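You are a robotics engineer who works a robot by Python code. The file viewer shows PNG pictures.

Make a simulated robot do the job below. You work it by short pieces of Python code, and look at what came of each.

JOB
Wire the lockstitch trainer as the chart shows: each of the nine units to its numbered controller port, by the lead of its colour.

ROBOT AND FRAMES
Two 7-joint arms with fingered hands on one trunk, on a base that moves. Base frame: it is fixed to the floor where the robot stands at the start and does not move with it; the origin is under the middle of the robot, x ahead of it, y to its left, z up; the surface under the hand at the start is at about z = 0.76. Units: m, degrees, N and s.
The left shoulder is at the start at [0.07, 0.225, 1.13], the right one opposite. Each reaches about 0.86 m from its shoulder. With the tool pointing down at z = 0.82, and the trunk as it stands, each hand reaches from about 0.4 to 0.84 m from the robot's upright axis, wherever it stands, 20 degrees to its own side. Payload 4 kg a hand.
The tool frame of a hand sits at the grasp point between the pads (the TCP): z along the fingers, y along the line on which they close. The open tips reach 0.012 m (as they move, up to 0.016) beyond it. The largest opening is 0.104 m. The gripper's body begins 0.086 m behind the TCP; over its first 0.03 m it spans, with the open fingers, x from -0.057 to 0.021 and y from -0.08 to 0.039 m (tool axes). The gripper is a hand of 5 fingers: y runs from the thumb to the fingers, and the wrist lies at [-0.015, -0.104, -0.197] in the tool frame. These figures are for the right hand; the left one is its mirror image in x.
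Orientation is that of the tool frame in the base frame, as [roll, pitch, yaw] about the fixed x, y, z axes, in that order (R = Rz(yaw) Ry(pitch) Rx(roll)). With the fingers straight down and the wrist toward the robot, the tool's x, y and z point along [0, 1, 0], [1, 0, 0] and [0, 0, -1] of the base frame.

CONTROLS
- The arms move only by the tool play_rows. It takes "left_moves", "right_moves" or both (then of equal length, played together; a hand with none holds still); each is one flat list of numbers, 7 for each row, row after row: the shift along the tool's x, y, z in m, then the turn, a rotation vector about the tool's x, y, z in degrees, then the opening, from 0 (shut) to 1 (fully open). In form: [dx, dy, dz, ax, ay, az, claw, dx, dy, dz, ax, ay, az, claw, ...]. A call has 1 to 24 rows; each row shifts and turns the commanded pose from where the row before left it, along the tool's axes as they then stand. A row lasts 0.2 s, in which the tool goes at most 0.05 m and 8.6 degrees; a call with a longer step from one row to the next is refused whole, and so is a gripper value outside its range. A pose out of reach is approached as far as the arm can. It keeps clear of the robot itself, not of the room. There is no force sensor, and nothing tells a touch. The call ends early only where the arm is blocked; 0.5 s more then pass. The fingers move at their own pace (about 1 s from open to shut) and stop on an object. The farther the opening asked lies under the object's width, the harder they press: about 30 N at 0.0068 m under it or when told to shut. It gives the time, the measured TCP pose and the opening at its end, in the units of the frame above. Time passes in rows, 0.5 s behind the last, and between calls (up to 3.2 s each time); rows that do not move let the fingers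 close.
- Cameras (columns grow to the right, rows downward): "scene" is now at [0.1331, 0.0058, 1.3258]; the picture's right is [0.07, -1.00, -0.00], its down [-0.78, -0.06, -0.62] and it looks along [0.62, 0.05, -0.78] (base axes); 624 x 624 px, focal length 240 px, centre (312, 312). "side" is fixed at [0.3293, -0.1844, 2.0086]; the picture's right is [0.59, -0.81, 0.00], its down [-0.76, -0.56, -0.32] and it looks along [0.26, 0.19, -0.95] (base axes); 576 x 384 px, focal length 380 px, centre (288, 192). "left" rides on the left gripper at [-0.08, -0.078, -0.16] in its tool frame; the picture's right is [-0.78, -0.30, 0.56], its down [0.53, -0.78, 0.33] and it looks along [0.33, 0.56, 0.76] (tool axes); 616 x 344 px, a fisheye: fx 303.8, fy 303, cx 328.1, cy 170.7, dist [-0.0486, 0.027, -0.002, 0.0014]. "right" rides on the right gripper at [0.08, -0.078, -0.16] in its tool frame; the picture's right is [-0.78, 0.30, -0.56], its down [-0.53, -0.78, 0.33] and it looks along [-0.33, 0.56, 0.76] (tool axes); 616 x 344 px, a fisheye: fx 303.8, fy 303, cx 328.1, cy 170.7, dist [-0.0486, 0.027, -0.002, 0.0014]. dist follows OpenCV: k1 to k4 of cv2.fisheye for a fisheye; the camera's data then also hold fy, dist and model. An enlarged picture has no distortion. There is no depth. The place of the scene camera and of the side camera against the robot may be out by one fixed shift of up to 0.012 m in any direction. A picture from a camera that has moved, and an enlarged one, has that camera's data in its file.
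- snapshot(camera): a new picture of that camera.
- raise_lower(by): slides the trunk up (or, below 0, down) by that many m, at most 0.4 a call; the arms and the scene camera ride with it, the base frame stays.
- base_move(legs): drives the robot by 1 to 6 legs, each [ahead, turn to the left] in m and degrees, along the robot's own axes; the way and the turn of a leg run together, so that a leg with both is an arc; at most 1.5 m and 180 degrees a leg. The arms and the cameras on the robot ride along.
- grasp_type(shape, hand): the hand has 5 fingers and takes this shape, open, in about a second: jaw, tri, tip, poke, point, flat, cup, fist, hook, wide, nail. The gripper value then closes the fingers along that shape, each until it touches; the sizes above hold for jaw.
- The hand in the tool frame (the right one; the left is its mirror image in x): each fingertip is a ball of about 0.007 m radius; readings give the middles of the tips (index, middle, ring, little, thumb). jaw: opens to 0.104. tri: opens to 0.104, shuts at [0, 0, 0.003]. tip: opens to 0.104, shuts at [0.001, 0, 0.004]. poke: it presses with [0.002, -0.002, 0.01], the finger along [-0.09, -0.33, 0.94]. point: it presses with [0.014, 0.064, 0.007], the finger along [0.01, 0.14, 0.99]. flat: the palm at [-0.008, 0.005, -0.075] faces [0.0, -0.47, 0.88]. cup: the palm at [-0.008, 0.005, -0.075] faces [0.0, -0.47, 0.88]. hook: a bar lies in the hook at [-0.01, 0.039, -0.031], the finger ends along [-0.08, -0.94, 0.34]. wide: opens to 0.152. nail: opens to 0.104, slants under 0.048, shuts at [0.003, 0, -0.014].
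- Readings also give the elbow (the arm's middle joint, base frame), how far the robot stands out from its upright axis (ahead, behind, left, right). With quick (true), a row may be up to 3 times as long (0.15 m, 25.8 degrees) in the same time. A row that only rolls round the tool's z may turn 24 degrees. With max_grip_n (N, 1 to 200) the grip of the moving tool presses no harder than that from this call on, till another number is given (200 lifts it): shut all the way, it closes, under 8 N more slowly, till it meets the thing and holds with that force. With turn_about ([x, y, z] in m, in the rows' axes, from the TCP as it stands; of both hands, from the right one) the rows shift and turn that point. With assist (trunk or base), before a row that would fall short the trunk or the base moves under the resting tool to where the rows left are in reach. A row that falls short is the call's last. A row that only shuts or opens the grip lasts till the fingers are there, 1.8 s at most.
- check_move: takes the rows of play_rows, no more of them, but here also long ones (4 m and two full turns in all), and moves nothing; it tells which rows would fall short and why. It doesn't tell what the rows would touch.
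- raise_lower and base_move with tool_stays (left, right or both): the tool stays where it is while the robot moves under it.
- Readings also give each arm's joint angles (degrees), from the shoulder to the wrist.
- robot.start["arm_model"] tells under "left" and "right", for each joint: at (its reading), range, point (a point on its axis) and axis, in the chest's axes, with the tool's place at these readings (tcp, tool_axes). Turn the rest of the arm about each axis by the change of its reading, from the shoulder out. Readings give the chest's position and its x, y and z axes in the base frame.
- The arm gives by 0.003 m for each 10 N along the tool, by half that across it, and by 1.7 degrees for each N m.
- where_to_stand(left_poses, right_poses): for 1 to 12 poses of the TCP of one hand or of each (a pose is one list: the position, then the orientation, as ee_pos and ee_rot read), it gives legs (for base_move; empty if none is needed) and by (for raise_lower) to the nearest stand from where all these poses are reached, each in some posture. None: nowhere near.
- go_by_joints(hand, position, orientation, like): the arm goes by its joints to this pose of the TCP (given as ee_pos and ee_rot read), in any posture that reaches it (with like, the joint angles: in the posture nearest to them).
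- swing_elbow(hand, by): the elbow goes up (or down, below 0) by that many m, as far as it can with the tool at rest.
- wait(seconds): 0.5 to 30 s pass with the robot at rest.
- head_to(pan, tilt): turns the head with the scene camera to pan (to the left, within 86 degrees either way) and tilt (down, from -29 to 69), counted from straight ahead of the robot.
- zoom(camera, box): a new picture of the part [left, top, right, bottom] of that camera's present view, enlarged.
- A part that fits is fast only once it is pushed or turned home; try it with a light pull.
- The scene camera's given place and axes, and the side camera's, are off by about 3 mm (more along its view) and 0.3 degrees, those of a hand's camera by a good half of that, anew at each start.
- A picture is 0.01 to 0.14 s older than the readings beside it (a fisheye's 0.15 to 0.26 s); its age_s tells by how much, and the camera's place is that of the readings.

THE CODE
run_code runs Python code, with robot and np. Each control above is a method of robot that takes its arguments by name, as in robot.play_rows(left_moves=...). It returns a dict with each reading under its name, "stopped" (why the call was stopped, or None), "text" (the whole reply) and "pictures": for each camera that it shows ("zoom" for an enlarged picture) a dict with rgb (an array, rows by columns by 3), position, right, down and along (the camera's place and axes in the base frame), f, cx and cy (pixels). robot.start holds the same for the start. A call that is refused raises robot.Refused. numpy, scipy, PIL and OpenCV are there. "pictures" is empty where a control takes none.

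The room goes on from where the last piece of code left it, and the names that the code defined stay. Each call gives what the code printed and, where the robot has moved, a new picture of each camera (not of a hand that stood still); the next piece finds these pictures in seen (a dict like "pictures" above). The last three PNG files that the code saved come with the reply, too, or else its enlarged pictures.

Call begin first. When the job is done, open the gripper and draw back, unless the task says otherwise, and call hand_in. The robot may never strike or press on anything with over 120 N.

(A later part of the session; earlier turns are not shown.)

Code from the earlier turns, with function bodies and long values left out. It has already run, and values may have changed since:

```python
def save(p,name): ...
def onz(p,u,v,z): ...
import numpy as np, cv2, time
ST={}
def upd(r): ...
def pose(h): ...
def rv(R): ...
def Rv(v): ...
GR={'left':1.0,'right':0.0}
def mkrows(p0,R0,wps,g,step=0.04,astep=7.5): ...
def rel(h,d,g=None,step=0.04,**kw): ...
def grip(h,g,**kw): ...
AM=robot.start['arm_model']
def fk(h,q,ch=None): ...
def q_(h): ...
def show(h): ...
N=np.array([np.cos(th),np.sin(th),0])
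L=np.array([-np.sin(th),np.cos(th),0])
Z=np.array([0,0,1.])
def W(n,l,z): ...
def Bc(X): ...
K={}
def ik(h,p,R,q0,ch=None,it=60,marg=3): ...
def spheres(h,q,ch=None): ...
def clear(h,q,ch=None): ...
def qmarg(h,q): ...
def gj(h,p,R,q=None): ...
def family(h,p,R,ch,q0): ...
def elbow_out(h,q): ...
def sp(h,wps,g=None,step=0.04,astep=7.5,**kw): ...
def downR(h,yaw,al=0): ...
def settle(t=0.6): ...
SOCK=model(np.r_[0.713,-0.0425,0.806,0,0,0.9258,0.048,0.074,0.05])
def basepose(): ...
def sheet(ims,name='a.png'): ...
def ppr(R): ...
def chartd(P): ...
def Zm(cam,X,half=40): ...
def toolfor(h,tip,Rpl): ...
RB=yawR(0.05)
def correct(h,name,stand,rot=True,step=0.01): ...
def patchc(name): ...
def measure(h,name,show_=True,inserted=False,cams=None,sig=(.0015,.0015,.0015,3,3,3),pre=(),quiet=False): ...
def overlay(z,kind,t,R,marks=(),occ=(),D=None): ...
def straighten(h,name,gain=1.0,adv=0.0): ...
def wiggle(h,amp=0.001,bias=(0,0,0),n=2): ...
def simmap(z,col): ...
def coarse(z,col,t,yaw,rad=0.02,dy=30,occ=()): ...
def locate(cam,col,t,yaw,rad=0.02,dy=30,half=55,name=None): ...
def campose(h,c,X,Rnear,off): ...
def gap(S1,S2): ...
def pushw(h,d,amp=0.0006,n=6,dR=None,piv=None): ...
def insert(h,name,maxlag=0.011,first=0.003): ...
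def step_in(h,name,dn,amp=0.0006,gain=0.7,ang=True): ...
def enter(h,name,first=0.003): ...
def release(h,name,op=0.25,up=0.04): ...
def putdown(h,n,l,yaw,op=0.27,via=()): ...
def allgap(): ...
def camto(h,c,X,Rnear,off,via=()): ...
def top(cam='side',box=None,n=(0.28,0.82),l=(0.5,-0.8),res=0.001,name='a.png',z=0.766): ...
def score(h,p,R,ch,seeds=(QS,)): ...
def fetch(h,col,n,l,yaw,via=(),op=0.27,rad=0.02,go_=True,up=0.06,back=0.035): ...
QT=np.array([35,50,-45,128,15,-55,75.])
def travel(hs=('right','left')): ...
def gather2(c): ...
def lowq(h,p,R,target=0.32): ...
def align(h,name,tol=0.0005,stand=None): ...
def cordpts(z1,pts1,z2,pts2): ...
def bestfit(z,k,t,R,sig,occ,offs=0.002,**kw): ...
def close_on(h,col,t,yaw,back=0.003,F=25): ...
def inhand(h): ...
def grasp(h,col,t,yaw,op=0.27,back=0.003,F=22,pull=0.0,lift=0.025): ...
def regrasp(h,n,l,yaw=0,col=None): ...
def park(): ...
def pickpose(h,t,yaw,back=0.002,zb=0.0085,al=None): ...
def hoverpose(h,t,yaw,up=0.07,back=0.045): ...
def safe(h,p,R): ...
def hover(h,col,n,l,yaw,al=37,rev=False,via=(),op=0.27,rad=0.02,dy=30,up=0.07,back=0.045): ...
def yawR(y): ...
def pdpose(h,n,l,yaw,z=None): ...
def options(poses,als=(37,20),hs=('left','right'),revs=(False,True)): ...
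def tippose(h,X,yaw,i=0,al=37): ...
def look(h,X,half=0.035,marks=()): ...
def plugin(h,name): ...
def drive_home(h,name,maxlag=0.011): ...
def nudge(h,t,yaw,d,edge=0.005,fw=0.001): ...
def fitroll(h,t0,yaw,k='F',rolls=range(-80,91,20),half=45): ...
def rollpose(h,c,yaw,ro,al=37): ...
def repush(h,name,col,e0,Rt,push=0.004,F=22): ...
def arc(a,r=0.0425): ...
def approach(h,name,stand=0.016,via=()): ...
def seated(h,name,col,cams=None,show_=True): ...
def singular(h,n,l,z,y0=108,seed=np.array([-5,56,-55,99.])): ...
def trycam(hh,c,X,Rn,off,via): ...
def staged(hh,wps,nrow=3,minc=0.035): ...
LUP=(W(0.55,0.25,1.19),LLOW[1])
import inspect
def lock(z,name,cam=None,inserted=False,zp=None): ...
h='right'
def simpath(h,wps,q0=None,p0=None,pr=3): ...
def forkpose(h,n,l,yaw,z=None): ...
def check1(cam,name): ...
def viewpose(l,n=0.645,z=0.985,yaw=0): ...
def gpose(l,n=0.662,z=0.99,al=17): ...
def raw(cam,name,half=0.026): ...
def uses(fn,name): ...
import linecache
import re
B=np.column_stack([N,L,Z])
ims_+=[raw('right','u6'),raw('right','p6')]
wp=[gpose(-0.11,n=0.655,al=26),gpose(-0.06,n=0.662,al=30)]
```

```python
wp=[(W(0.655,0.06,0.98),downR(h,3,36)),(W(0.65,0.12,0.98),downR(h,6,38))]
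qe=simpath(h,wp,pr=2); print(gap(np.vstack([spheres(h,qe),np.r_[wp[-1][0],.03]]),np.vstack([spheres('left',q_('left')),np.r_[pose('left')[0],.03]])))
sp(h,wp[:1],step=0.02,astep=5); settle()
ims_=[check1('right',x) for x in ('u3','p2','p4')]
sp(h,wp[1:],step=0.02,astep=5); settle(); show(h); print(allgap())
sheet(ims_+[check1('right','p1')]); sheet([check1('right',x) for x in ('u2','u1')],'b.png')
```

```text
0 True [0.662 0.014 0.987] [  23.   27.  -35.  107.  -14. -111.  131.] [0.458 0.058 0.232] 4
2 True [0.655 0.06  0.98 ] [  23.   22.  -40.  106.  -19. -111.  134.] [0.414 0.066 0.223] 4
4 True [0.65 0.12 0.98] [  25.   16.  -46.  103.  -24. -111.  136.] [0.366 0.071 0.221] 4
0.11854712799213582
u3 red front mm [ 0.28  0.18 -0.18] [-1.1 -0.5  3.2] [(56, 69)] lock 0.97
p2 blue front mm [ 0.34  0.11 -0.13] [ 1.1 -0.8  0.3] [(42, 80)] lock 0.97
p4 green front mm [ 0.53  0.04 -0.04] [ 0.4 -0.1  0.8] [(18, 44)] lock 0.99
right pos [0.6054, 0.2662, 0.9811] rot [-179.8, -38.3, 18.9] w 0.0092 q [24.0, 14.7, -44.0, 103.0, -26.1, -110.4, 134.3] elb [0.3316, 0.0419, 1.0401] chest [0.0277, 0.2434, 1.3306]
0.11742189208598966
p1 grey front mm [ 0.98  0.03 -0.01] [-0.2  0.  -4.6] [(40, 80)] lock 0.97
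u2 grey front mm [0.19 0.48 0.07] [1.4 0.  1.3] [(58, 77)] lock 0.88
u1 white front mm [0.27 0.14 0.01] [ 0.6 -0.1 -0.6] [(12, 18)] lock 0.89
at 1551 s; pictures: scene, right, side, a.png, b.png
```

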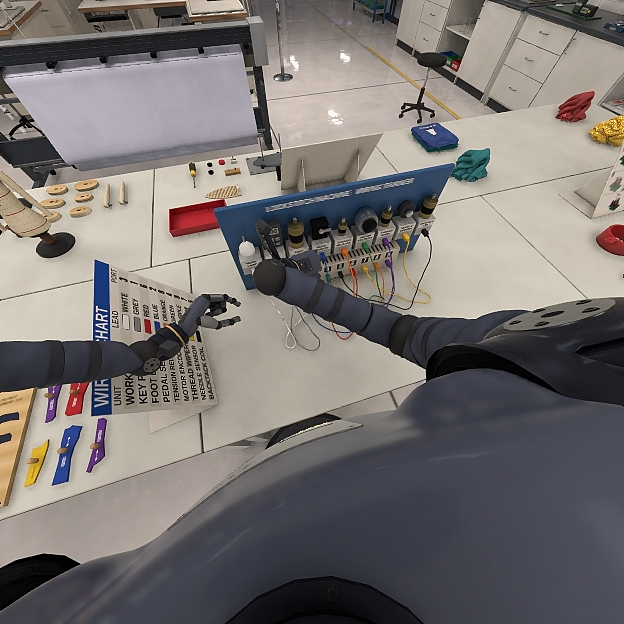

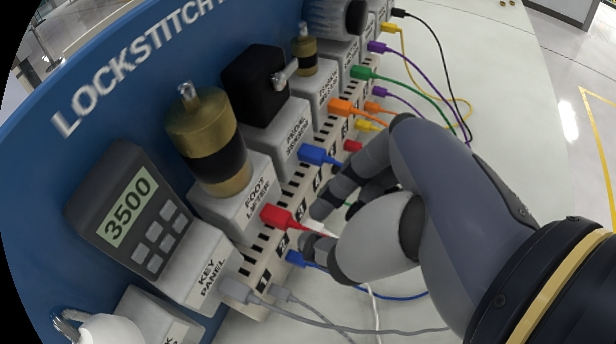

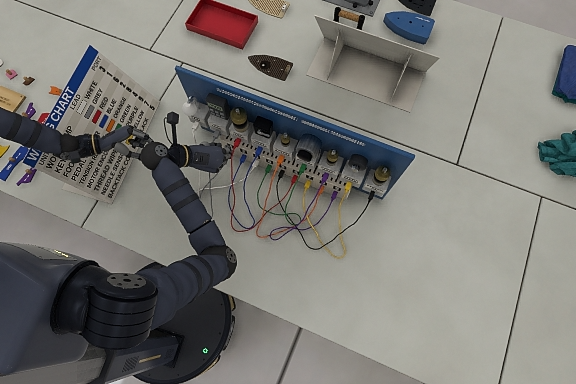

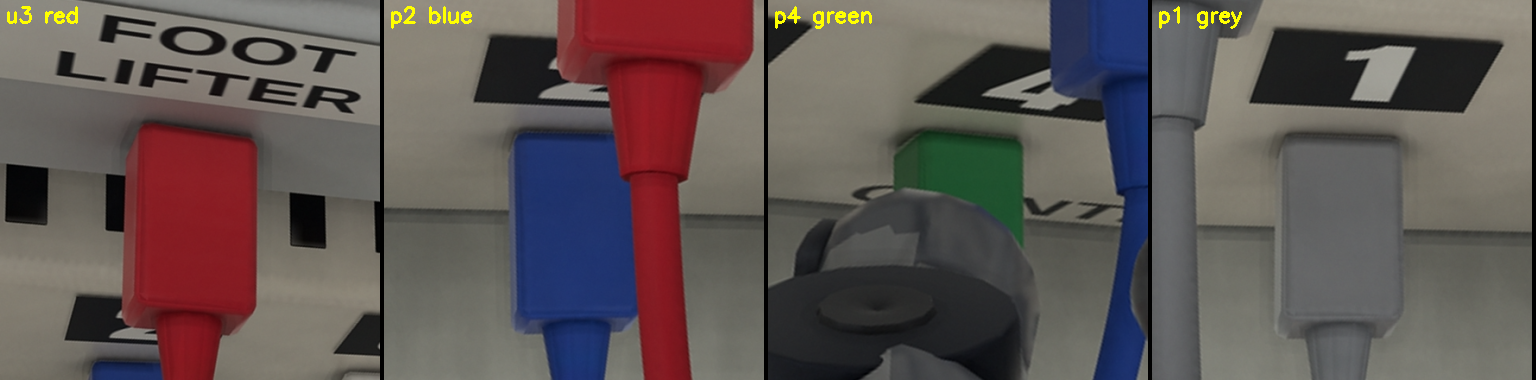

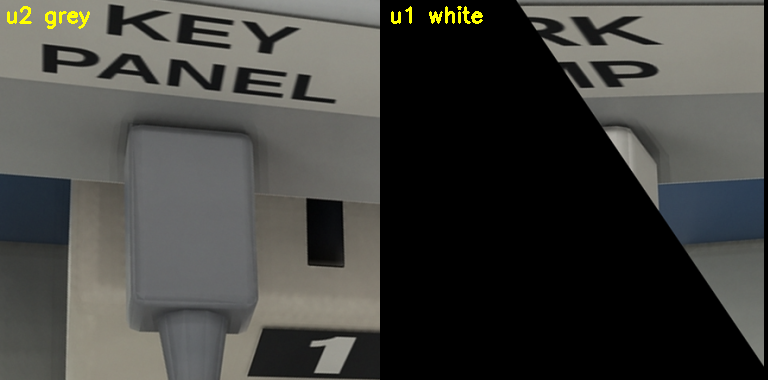

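```python
sp(h,[(W(0.60,0.05,1.0),downR(h,10,38)),(W(0.52,-0.10,1.0),downR(h,20,38)),(W(0.46,-0.25,0.98),downR(h,35,37))],step=0.03); settle(); show(h)
keys=sorted([k for k in linecache.cache if re.fullmatch(r'code\d+',k)],key=lambda k:int(k[4:]))
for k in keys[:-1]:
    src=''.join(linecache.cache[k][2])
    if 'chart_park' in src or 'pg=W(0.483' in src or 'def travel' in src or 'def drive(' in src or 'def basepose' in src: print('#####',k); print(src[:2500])
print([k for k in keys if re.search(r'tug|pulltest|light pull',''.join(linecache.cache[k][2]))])
```

```text
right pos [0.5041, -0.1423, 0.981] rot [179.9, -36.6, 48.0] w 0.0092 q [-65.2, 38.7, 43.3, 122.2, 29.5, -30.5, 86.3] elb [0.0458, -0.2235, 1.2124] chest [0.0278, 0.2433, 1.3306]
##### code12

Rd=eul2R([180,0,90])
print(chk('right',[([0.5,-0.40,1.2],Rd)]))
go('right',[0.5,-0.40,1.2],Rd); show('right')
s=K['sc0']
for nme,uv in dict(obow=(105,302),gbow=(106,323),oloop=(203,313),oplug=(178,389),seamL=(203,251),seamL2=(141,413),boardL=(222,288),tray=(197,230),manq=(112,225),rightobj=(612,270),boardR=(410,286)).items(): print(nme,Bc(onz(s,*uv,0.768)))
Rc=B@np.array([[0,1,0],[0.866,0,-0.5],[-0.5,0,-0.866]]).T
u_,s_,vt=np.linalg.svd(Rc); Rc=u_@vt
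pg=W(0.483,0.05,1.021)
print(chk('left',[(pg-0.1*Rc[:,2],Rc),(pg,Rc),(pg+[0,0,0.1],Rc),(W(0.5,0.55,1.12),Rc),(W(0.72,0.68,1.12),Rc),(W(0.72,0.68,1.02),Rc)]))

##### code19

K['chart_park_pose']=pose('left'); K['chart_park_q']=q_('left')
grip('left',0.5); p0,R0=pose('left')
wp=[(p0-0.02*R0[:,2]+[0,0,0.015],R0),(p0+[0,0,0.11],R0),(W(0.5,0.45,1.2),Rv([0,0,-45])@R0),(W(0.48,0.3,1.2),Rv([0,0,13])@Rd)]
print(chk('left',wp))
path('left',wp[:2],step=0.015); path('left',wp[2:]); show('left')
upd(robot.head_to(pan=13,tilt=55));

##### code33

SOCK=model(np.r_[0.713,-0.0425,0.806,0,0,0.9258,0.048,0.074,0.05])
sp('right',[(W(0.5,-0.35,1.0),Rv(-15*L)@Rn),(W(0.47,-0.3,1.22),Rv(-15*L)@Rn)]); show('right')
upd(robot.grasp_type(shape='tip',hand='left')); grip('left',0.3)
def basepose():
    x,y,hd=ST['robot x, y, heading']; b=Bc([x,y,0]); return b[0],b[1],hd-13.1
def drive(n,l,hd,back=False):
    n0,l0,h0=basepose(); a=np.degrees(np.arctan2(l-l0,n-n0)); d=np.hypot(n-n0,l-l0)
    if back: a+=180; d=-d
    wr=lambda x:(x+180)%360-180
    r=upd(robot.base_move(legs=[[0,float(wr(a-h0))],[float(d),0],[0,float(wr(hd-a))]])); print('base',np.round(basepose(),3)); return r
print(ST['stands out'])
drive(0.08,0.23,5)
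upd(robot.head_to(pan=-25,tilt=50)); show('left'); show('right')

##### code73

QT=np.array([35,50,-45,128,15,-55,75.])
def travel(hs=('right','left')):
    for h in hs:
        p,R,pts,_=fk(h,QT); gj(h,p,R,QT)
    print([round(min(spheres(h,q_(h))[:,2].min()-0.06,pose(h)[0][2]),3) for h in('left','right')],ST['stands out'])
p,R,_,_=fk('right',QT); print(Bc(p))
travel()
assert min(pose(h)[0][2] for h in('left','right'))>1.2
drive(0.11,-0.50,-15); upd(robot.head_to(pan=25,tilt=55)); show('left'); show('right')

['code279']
at 1555 s; pictures: scene, right, side
```

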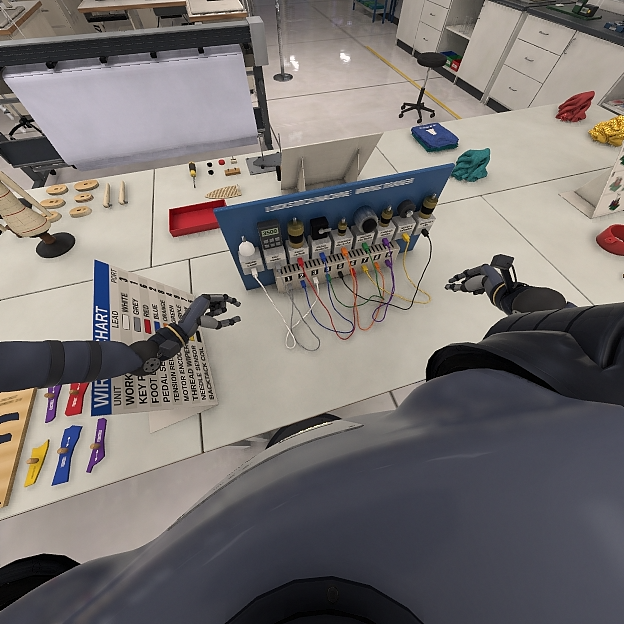

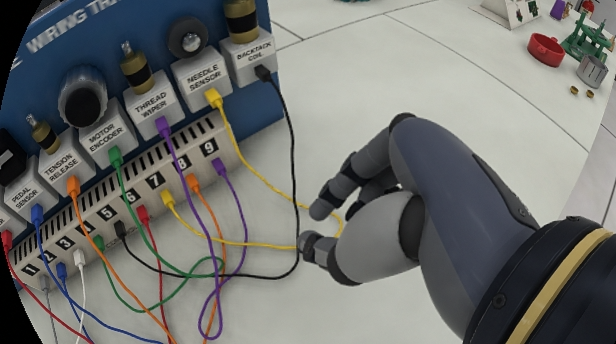

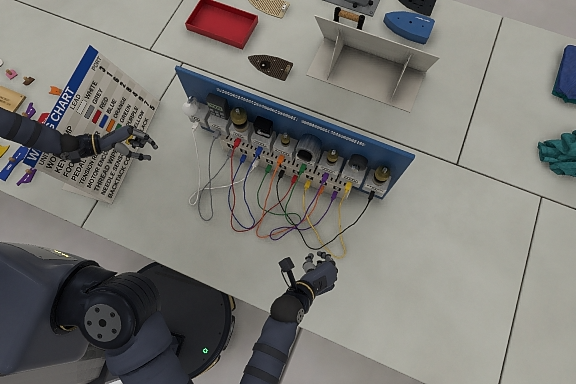

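```python
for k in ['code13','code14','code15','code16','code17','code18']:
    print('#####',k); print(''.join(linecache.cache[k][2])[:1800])
print(K['chart_park_pose'],K['chart_park_q']); print(LUP); print(basepose(), ST['stands out'])
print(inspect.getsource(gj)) 
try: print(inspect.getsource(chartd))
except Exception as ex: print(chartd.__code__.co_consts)
```

```text
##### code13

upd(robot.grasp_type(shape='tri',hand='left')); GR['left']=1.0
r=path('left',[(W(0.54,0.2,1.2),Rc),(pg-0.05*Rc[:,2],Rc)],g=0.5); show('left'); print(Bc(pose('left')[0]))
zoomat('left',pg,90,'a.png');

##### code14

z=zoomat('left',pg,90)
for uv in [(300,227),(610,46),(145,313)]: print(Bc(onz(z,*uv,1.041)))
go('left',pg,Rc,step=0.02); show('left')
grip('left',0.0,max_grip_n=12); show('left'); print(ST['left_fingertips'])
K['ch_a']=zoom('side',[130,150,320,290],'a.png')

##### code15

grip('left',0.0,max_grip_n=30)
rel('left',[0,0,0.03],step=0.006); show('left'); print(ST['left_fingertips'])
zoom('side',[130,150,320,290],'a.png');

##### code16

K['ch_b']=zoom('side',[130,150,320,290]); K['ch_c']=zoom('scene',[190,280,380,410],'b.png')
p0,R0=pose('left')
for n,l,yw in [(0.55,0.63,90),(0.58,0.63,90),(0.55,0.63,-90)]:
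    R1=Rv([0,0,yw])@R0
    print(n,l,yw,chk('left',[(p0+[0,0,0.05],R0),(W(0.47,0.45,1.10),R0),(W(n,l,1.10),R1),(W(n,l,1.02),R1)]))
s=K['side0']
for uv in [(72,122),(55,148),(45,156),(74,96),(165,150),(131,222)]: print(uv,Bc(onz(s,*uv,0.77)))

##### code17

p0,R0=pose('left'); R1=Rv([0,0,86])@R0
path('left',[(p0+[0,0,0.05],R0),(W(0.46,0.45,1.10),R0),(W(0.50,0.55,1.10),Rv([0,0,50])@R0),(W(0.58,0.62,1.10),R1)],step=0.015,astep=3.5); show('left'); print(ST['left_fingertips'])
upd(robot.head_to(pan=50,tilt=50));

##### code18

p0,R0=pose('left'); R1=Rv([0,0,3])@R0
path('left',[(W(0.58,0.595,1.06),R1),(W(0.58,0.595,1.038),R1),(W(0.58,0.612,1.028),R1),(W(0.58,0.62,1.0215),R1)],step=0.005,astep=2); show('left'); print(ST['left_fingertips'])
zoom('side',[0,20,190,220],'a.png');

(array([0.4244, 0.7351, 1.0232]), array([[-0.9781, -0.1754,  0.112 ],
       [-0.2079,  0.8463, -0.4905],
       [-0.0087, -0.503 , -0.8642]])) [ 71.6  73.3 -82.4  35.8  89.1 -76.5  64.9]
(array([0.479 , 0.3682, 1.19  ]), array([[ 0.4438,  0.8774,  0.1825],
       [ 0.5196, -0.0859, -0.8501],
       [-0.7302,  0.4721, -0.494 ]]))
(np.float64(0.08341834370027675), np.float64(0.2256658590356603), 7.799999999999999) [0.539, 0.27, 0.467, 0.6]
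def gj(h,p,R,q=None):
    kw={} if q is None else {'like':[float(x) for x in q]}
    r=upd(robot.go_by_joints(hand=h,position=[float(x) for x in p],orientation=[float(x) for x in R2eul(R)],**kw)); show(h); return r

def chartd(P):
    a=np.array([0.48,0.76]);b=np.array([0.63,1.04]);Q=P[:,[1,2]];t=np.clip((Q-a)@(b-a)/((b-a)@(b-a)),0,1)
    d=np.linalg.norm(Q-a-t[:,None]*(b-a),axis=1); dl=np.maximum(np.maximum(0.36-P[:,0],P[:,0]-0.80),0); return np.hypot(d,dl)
at 1555 s; pictures: none, as the robot has not moved
```

```python
hl='left'
Rch=B@np.array([[0,1,0],[0.866,0,-0.5],[-0.5,0,-0.866]]).T; u_,s_,vt=np.linalg.svd(Rch); Rch=u_@vt
ppk,Rpk=K['chart_park_pose']; print(np.round(rv(Rpk@Rch.T),1),Bc(ppk))
carry=[(ppk+[0,0,0.08],Rpk),(W(0.50,0.55,1.10),Rv([0,0,50])@Rch),(W(0.44,0.45,1.10),Rv([0,0,-4])@Rch),(W(0.41,0.25,1.10),Rv([0,0,-4])@Rch),(W(0.39,0.05,1.10),Rv([0,0,-4])@Rch),(W(0.39,0.05,1.038),Rv([0,0,-4])@Rch),(W(0.415,0.05,1.0215),Rv([0,0,-4])@Rch),(W(0.475,0.05,1.0215),Rv([0,0,-4])@Rch)]
F=[]
for s in (K['chart_park_q'],QT,np.array([40,60,-60,80,60,-80,60.])): 
    q,ok=ik(hl,ppk,Rpk,s)
    if ok: F+=family(hl,ppk,Rpk,None,q)
F=sorted(F,key=lambda q:-qmarg(hl,q))
for q in F[:40:4]: print(np.round(q),round(qmarg(hl,q)),round(elbow_out(hl,q),2))
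qpk=F[0]
qe=simpath(hl,carry,q0=qpk,p0=(ppk,Rpk),pr=2)
```

```text
[-0.5 -0.3 88.9] [0.58   0.6198 1.0232]
[  89.   55. -104.   90.   83.  -78.  118.] 37 0.49
[  95.   54. -112.   90.   86.  -75.  118.] 35 0.48
[ 80.  56. -90.  90.  78. -84. 117.] 31 0.49
[ 101.   53. -121.   90.   90.  -70.  118.] 26 0.48
[ 103.   52. -124.   90.   92.  -69.  118.] 23 0.47
[ 58.  53. -59.  90.  65. -97. 112.] 18 0.48
[  53.   50.  -51.   90.   61. -101.  110.] 14 0.47
[  48.   47.  -41.   90.   55. -105.  107.] 10 0.46
[  43.   43.  -33.   90.   49. -110.  104.] 5 0.44
0 True [0.58 0.62 1.05] [  92.   56. -103.   91.   84.  -81.  117.] [0.027 0.332 0.298] 34
2 True [0.58  0.62  1.103] [  97.   57. -101.   92.   87.  -88.  117.] [0.076 0.35  0.351] 27
4 True [0.553 0.597 1.102] [  97.   59. -101.  100.   86.  -87.  109.] [0.071 0.322 0.35 ] 28
6 True [0.527 0.573 1.101] [  98.   60. -101.  107.   85.  -86.  101.] [0.07  0.302 0.349] 29
8 True [0.5  0.55 1.1 ] [  98.   61. -101.  113.   85.  -85.   94.] [0.075 0.291 0.348] 30
10 True [0.485 0.525 1.1  ] [  98.   60. -101.  117.   85.  -84.   86.] [0.087 0.284 0.348] 27
12 True [0.47 0.5  1.1 ] [  97.   58. -100.  120.   85.  -83.   78.] [0.107 0.289 0.348] 24
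14 True [0.455 0.475 1.1  ] [  97.   55. -100.  123.   85.  -82.   70.] [0.132 0.282 0.348] 21
16 True [0.44 0.45 1.1 ] [  97.   52. -100.  126.   85.  -81.   63.] [0.16  0.267 0.348] 18
18 True [0.43  0.383 1.1  ] [ 97.  40. -99. 126.  85. -81.  75.] [0.218 0.24  0.348] 18
20 True [0.42  0.317 1.1  ] [ 96.  28. -98. 124.  85. -82.  85.] [0.251 0.228 0.348] 20
22 True [0.41 0.25 1.1 ] [ 96.  15. -97. 119.  85. -83.  93.] [0.259 0.233 0.348] 25
24 True [0.403 0.183 1.1  ] [ 95.   3. -96. 111.  86. -84.  97.] [0.274 0.239 0.348] 26
26 True [0.397 0.117 1.1  ] [ 95.  -9. -95. 101.  87. -85.  99.] [0.292 0.245 0.348] 14
28 False [0.39 0.05 1.1 ] [ 88. -20. -90.  89.  81. -91.  97.] [0.296 0.251 0.348] 3
29 False [0.39  0.05  1.069] [ 80. -20. -90.  88.  74. -94.  96.] [0.276 0.244 0.317] 3
30 True [0.39  0.05  1.038] [ 77. -20. -93.  87.  71. -91.  96.] [0.269 0.24  0.286] 3
32 True [0.445 0.05  1.022] [ 77. -20. -94.  77.  71. -87.  86.] [0.267 0.184 0.27 ] 3
33 False [0.475 0.05  1.022] [ 74. -20. -90.  71.  67. -89.  79.] [0.262 0.154 0.27 ] 3
at 1555 s; pictures: none, as the robot has not moved
```

```python
p0,R0=pose(hl)
print(staged(hl,[(p0+[0,0,0.06],R0),(W(0.55,0.27,1.12),R0)],nrow=2,minc=0.045)); show(hl)
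upd(robot.raise_lower(by=0.09)); show(hl); show('right')
for hh in ('left','right'):
    q0=q_(hh); print(hh,[np.round(clear(hh,q0+(QT-q0)*f),2).tolist() for f in np.linspace(0,1,6)])
```

```text
[  88.   42. -134.  107.   97.   30.   26.] [0.079 0.128 0.258] 0.466
[  88.   44. -125.  113.  111.   22.   11.] [0.119 0.122 0.305] 0.463
[  98.   41. -128.  119.  128.   24.    2.] [0.172 0.138 0.354] 0.434
True
left pos [0.4742, 0.389, 1.1189] rot [146.5, 42.9, 64.1] w 0.0224 q [97.6, 41.4, -127.9, 119.2, 127.7, 24.3, 2.4] elb [0.1774, 0.7625, 1.3532] chest [0.0276, 0.2422, 1.3298]
left pos [0.4744, 0.3879, 1.2084] rot [146.5, 42.9, 64.1] w 0.0224 q [97.8, 41.3, -128.1, 119.2, 127.6, 24.5, 2.6] elb [0.1788, 0.7617, 1.4397] chest [0.0276, 0.243, 1.4196]
right pos [0.5042, -0.1424, 1.0705] rot [180.0, -36.7, 48.0] w 0.0092 q [-65.0, 38.6, 43.4, 122.3, 29.9, -30.8, 85.9] elb [0.0435, -0.2246, 1.3009] chest [0.0276, 0.243, 1.4196]
left [[0.25, 0.19, 0.44], [0.25, 0.24, 0.46], [0.22, 0.25, 0.46], [0.2, 0.24, 0.46], [0.18, 0.21, 0.44], [0.18, 0.24, 0.42]]
right [[0.74, 0.25, 0.31], [0.71, 0.17, 0.3], [0.63, 0.11, 0.32], [0.57, 0.11, 0.36], [0.53, 0.12, 0.38], [0.51, 0.16, 0.42]]
at 1560 s; pictures: scene, right, left, side
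```

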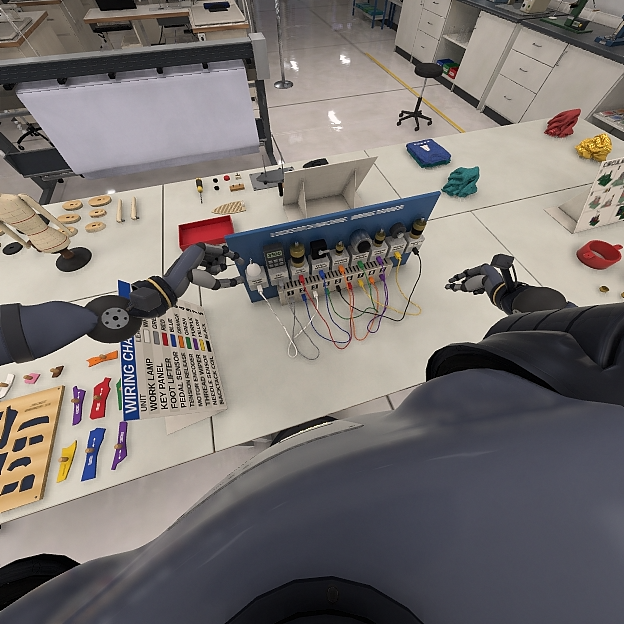

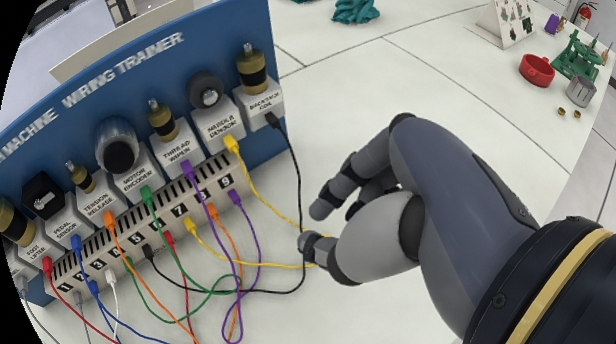

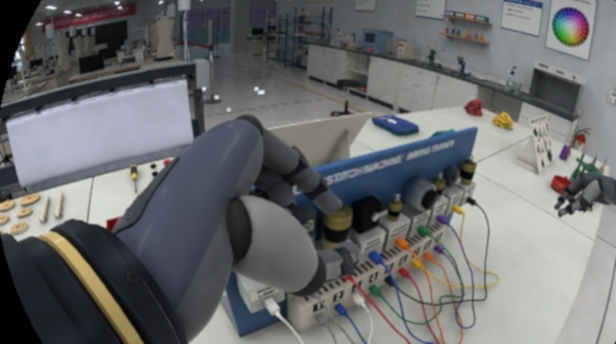

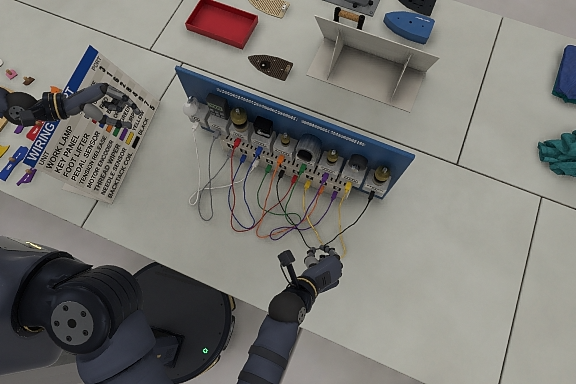

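```python
def virt(pR,dn=0,dl=0,dh=0,dz=0):
    x,y,_=ST['robot x, y, heading']; c0=np.array([x,y,0.]); c1=c0+W(dn,dl,dz); Rr=Rv([0,0,-dh])
    return c0+Rr@(pR[0]-c1),Rr@pR[1]
for dn,dl,dh in [(0,0,-15),(0,0,-22),(-0.04,0,-22),(-0.06,-0.1,-15),(-0.084,-0.226,-21)]:
    vs=[virt(x,dn,dl,dh,1.33-1.4196) for x in [(ppk,Rpk)]+carry]
    F=[]
    for s in (K['chart_park_q'],qpk):
        q,ok=ik(hl,*vs[0],s)
        if ok: F+=family(hl,*vs[0],None,q)
    res=[]
    _,ps=mkrows(*vs[0],vs[1:],0.2,0.035,7.0)
    for q0 in F[::3]:
        q=q0; m=qmarg(hl,q)
        for pp,RR in ps:
            q,ok=ik(hl,pp,RR,q); m=min(m,qmarg(hl,q) if ok else -1)
        res.append((m,np.round(q0),np.round(q)))
    res.sort(key=lambda x:-x[0]); print(dn,dl,dh,res[:2])
```

```text
0 0 -15 [(np.float64(5.116666335793752), array([ 71.,  81., -83., 102.,  78., -81., 119.]), array([ 77.,  -2., -91.,  86.,  70., -89.,  92.])), (np.float64(5.116065586749528), array([ 80.,  81., -94., 102.,  79., -80., 119.]), array([ 82.,  -2., -96.,  86.,  75., -84.,  93.]))]
0 0 -22 [(-1, array([ 68.,  93., -84., 106.,  80., -77., 119.]), array([ 69.,   6., -81.,  93.,  62., -98.,  93.])), (-1, array([ 38.,  94., -55., 106.,  81., -75., 119.]), array([ 69.,   6., -81.,  93.,  62., -98.,  93.]))]
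-0.04 0 -22 [(np.float64(7.433180680433708), array([ 70.,  87., -84.,  98.,  80., -79., 116.]), array([ 77.,   7., -89.,  87.,  70., -89.,  90.])), (np.float64(7.433051791598956), array([ 72.,  87., -86.,  98.,  81., -79., 116.]), array([ 78.,   7., -90.,  87.,  71., -88.,  90.]))]
-0.06 -0.1 -15 [(np.float64(13.9895134305213), array([ 73.,  75., -83.,  75.,  81., -80.,  97.]), array([ 78.,  15., -90.,  94.,  71., -87.,  82.])), (np.float64(13.988252967721735), array([  90.,   75., -105.,   75.,   87.,  -75.,   97.]), array([  88.,   14., -103.,   94.,   80.,  -76.,   85.]))]
-0.084 -0.226 -21 [(np.float64(11.176696249484934), array([ 72.,  74., -82.,  38.,  89., -77.,  67.]), array([ 76.,  44., -88., 110.,  71., -84.,  75.])), (np.float64(11.176530388060002), array([ 73.,  74., -85.,  38.,  90., -76.,  67.]), array([ 77.,  44., -90., 110.,  72., -83.,  76.]))]
at 1560 s; pictures: none, as the robot has not moved
```

```python
for dn,dl,dh in [(0,0,-7),(0,0,-9),(0,0,-11),(-0.04,0,-10),(-0.04,0,-13)]:
    vs=[virt(x,dn,dl,dh,1.33-1.4196) for x in [(ppk,Rpk)]+carry]
    F=[]
    q,ok=ik(hl,*vs[0],qpk); F=family(hl,*vs[0],None,q)
    res=[]
    _,ps=mkrows(*vs[0],vs[1:],0.2,0.035,7.0)
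    for q0 in F[::3]:
        q=q0; m=qmarg(hl,q); Q=[q]
        for pp,RR in ps:
            q,ok=ik(hl,pp,RR,q); m=min(m,qmarg(hl,q) if ok else -1); Q.append(q)
        res.append((round(m),np.round(q0),np.round(np.min(Q,0)),np.round(np.max(Q,0))))
    res.sort(key=lambda x:-x[0]); print(dn,dl,dh,res[0])
print(AM['left']['range'] if isinstance(AM['left'],dict) else '')
```

```text
0 0 -7 (9, array([  90.,   67., -105.,   97.,   82.,  -78.,  119.]), array([  87.,  -14., -105.,   78.,   81.,  -89.,   64.]), array([ 98.,  73., -95., 132.,  87., -78., 119.]))
0 0 -9 (10, array([  90.,   71., -105.,   98.,   82.,  -78.,  119.]), array([  87.,  -12., -105.,   80.,   80.,  -89.,   65.]), array([ 99.,  77., -95., 134.,  87., -78., 119.]))
0 0 -11 (8, array([  90.,   74., -105.,  100.,   81.,  -78.,  119.]), array([  87.,  -10., -105.,   82.,   80.,  -90.,   65.]), array([ 99.,  80., -95., 136.,  87., -78., 119.]))
-0.04 0 -10 (13, array([  90.,   66., -104.,   89.,   83.,  -78.,  116.]), array([  87.,  -10., -104.,   73.,   81.,  -89.,   61.]), array([ 98.,  73., -95., 127.,  87., -77., 116.]))
-0.04 0 -13 (15, array([  90.,   71., -105.,   92.,   83.,  -78.,  116.]), array([  87.,   -6., -105.,   77.,   81.,  -89.,   61.]), array([ 98.,  78., -95., 129.,  87., -78., 116.]))
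[[-66.0, 170.0], [-23.0, 147.0], [-147.0, 147.0], [2.0, 144.0], [-164.0, 164.0], [-115.0, 115.0], [-172.0, 172.0]]
at 1560 s; pictures: none, as the robot has not moved
```

```python
r=upd(robot.base_move(legs=[[-0.05,0],[0,-13]])); print(r['stopped'],np.round(basepose(),3)); show(hl); show('right')
upd(robot.grasp_type(shape='tri',hand='left')); GR['left']=1.0; grip('left',0.5)
upd(robot.head_to(pan=35,tilt=50))
ppre=ppk+[0,0,0.16]
q,ok=ik(hl,ppre,Rpk,np.array([90,71,-105,92,83,-78,116.])); print(ok,np.round(q))
q0=q_(hl)
for f in np.linspace(0,1,7):
    qq=q0+(q-q0)*f; print(np.round(Bc(fk(hl,qq)[0]),3),np.round(clear(hl,qq),2))
qpre=q
```

```text
None [ 0.034  0.226 -5.3  ]
left pos [0.45, 0.2674, 1.2075] rot [146.4, 43.0, 51.0] w 0.0224 q [97.8, 41.4, -128.1, 119.2, 127.6, 24.4, 2.6] elb [0.2456, 0.6994, 1.4411] chest [-0.0178, 0.2248, 1.4202]
right pos [0.3597, -0.2557, 1.0711] rot [180.0, -36.8, 34.9] w 0.0092 q [-65.2, 38.6, 43.6, 122.4, 30.1, -30.6, 85.9] elb [-0.1043, -0.2332, 1.3023] chest [-0.0178, 0.2248, 1.4202]
True [  97.   71. -102.   91.   86.  -88.  113.]
[0.498 0.159 1.208] [0.29 0.22 0.44]
[0.513 0.19  1.201] [0.29 0.2  0.43]
[0.536 0.24  1.19 ] [0.29 0.17 0.42]
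[0.563 0.31  1.178] [0.27 0.15 0.4 ]
[0.587 0.4   1.17 ] [0.2  0.19 0.4 ]
[0.596 0.505 1.171] [0.14 0.28 0.41]
[0.58  0.62  1.183] [0.15 0.39 0.43]
at 1567 s; pictures: scene, right, left, side
```

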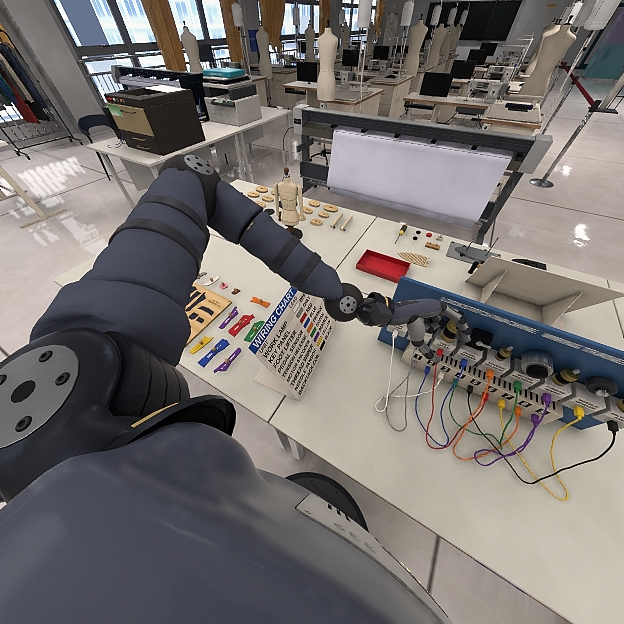

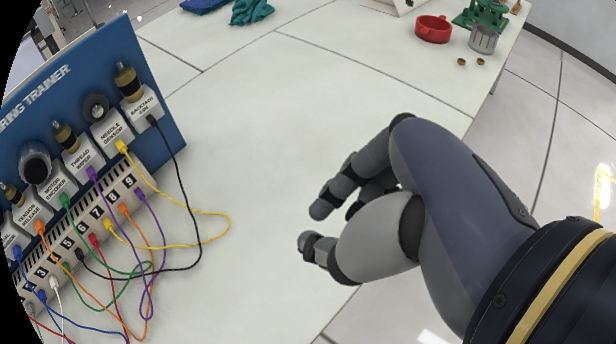

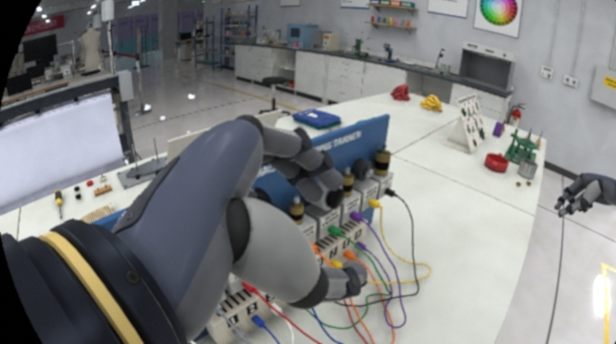

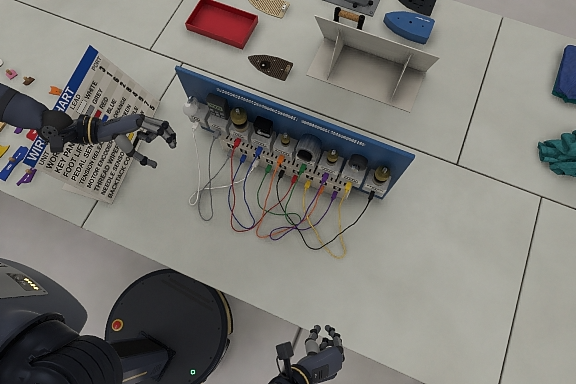

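```python
ppre=ppk+[0,0,0.19]; qpre,ok=ik(hl,ppre,Rpk,qpre)
gj(hl,ppre,Rpk,qpre)
upd(robot.raise_lower(by=-0.09)); settle(); show(hl); show('right')
z=Zm('left',ppk,110); save(z,'a.png')
zs_=Zm('side',ppk,90); save(zs_,'b.png')
print(ST['left_fingertips'],ST['left_grip_width'])
```

```text
left pos [0.4238, 0.7369, 1.2134] rot [-149.7, 0.4, -167.9] w 0.0516 q [100.7, 71.5, -99.5, 90.1, 87.0, -92.9, 112.3] elb [0.0946, 0.779, 1.4317] chest [-0.0192, 0.2259, 1.4127]
left pos [0.4244, 0.7351, 1.1236] rot [-149.7, 0.5, -168.0] w 0.0516 q [100.9, 71.4, -99.8, 90.0, 87.1, -92.8, 112.2] elb [0.0982, 0.7784, 1.3425] chest [-0.0197, 0.225, 1.3215]
right pos [0.3581, -0.2561, 0.9812] rot [-180.0, -36.8, 34.9] w 0.0092 q [-66.4, 38.9, 45.0, 123.4, 30.9, -31.1, 86.3] elb [-0.1099, -0.2377, 1.2087] chest [-0.0197, 0.225, 1.3215]
[[-0.0094, 0.0332, 0.004], [0.009, 0.0329, 0.0041], [0.0247, -0.0071, -0.0546], [0.0358, -0.0078, -0.0613], [-0.0006, -0.034, 0.0031]] 0.0516
at 1572 s; pictures: scene, right, left, side, a.png, b.png
```

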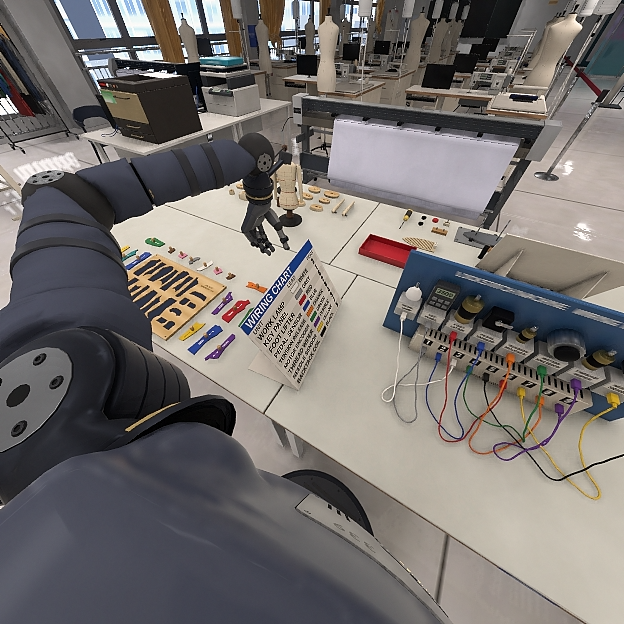

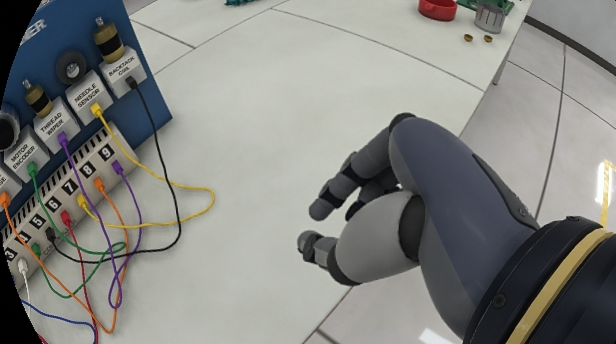

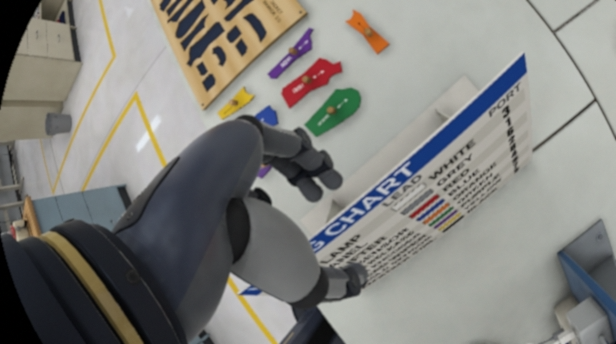

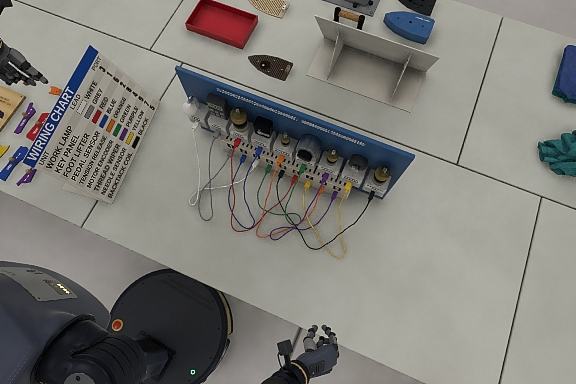

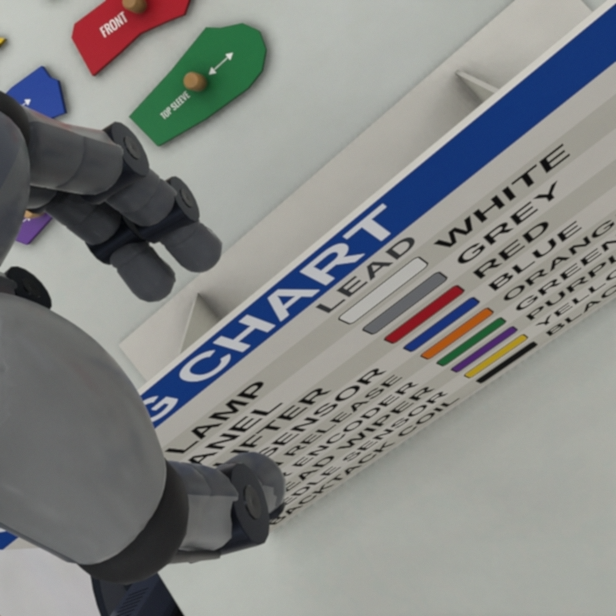

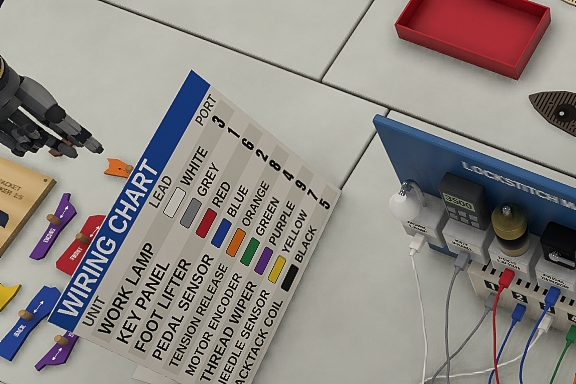

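```python
for uv in [(192,69),(49,317)]: print('side',np.round(Bc(onz(zs_,*uv,1.041)),4))
for uv in [(610,2),(390,184),(143,386)]: print('left',np.round(Bc(onz(z,*uv,1.041)),4))
print(np.round(Bc(Rpk.T),3))
sp(hl,[(ppk-0.05*Rpk[:,2],Rpk)],step=0.015); settle(); show(hl)
z=Zm('left',ppk,90); 
im=z['rgb'].copy()
save(im,'a.png')
```

```text
side [0.7852 0.6304 1.041 ]
side [0.3777 0.5864 1.041 ]
left [0.7248 0.64   1.041 ]
left [0.6389 0.6305 1.041 ]
left [0.5144 0.6174 1.041 ]
[[-1.     0.019 -0.009]
 [ 0.021  0.864 -0.503]
 [-0.002 -0.503 -0.864]]
left pos [0.4178, 0.7611, 1.0668] rot [-149.7, 0.5, -168.0] w 0.0516 q [94.4, 72.6, -101.2, 87.0, 85.2, -84.9, 109.0] elb [0.0919, 0.7788, 1.3287] chest [-0.0196, 0.225, 1.3215]
at 1574 s; pictures: scene, left, side, a.png
```

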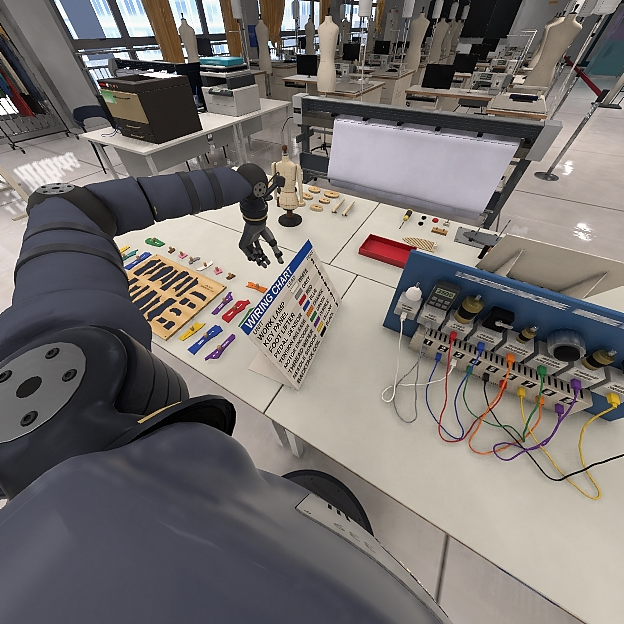

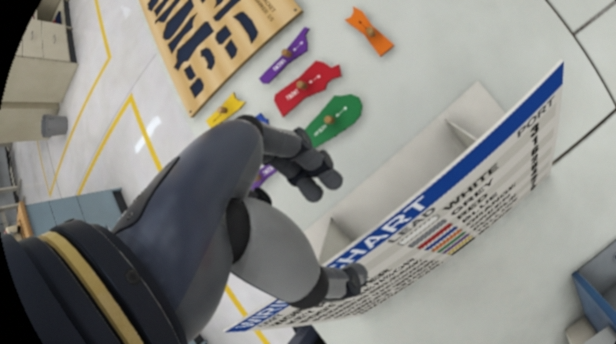

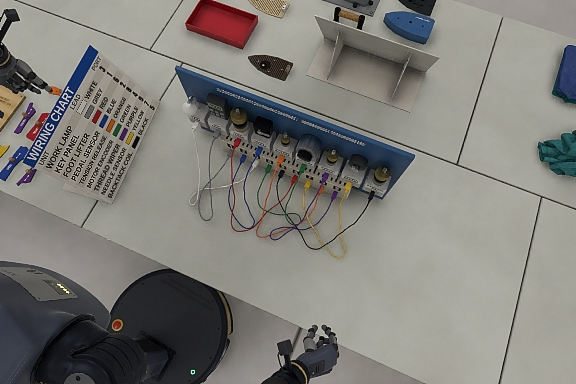

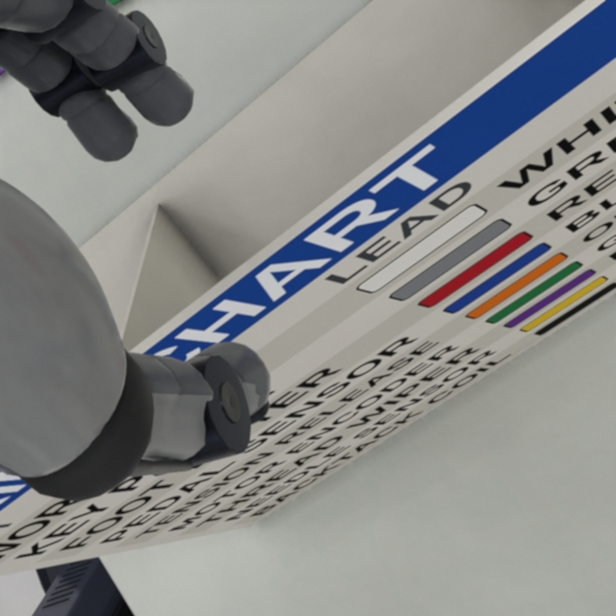

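```python
P_=np.array([Bc(onz(z,*uv,1.041)) for uv in [(603,3),(400,152),(146,349)]]); print(np.round(P_,4))
sl=np.polyfit(P_[:,0],P_[:,1],1); print(np.degrees(np.arctan(sl[0])),np.polyval(sl,0.58))
yawc=90+np.degrees(np.arctan(sl[0])); Rg2=Rv([0,0,yawc])@Rch
pg2=W(0.5815,np.polyval(sl,0.58)-0.0105,1.021)
sp(hl,[(pg2-0.04*Rg2[:,2],Rg2),(pg2,Rg2)],step=0.01,astep=4); settle(); show(hl)
save(Zm('left',pg2,90),'a.png')
```

```text
[[0.679  0.6367 1.041 ]
 [0.6263 0.6319 1.041 ]
 [0.5432 0.6222 1.041 ]]
6.16866867294868 0.626364811191831
left pos [0.4252, 0.73, 1.0199] rot [-150.4, 0.0, -161.1] w 0.0516 q [88.8, 69.4, -102.2, 89.4, 83.2, -80.5, 122.5] elb [0.1101, 0.7741, 1.316] chest [-0.0195, 0.2251, 1.3215]
at 1576 s; pictures: scene, left, side, a.png
```

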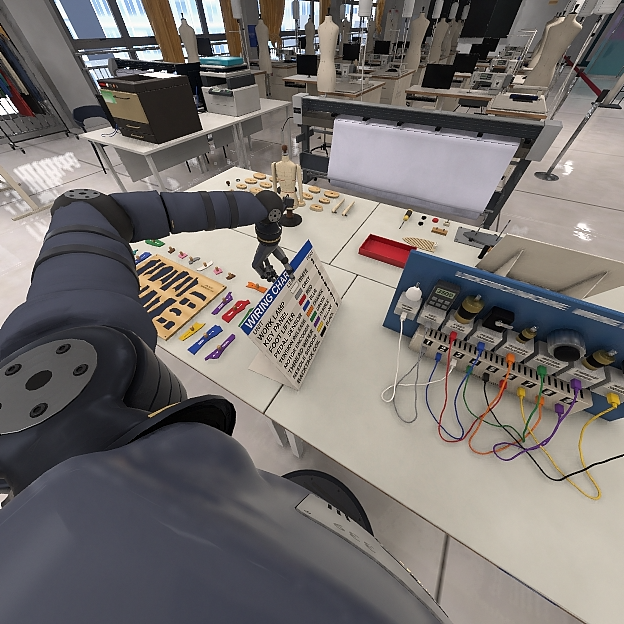

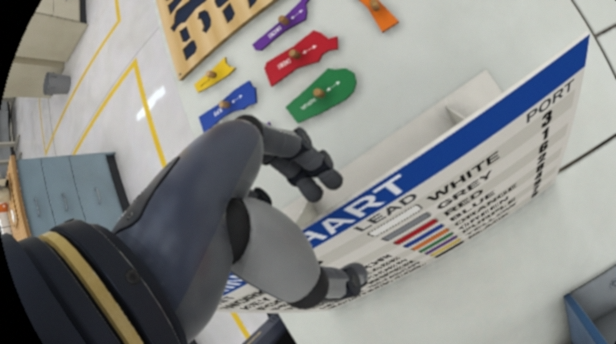

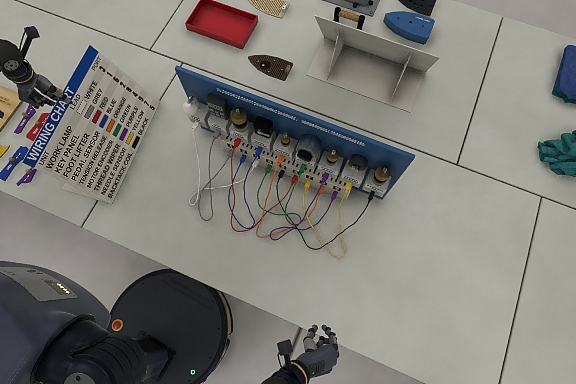

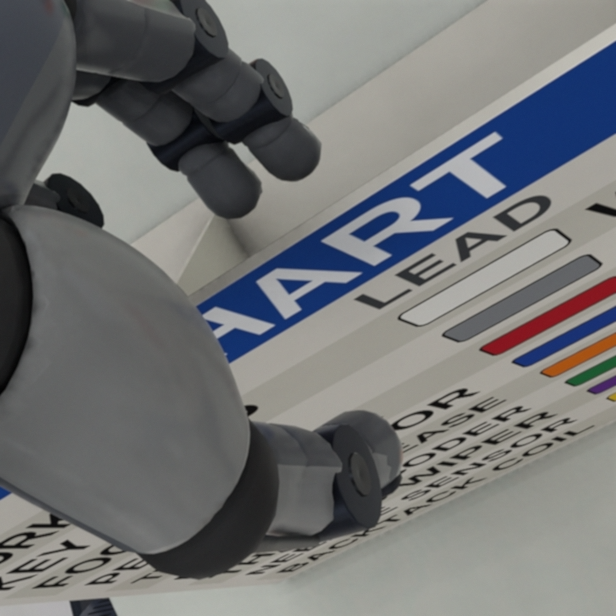

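```python
grip('left',0.0,max_grip_n=12); show(hl); print(ST['left_fingertips'])
grip('left',0.0,max_grip_n=30)
rel('left',[0,0,0.035],step=0.006); settle(); show(hl); print(ST['left_fingertips'])
save(Zm('scene',W(0.58,0.58,0.9),100),'a.png')
```

```text
left pos [0.4258, 0.7296, 1.0197] rot [-150.4, 0.0, -161.1] w 0.005 q [88.7, 69.3, -102.1, 89.3, 83.2, -80.5, 122.6] elb [0.1122, 0.7743, 1.3142] chest [-0.0195, 0.2252, 1.3215]
[[-0.009, 0.0087, 0.0033], [0.0088, 0.0104, 0.0027], [0.0253, -0.0062, -0.0639], [0.0371, -0.0053, -0.0692], [0.0008, -0.0042, 0.0018]]
left pos [0.427, 0.7305, 1.0554] rot [-150.1, -0.2, -161.0] w 0.0037 q [92.6, 70.0, -101.3, 89.8, 84.9, -84.9, 121.5] elb [0.1079, 0.7771, 1.3237] chest [-0.02, 0.2259, 1.3246]
[[-0.0077, 0.0089, 0.0037], [0.0061, 0.0086, 0.0032], [0.0252, -0.004, -0.0656], [0.037, -0.0055, -0.0709], [-0.0012, -0.0029, 0.0011]]
at 1583 s; pictures: scene, left, side, a.png
```

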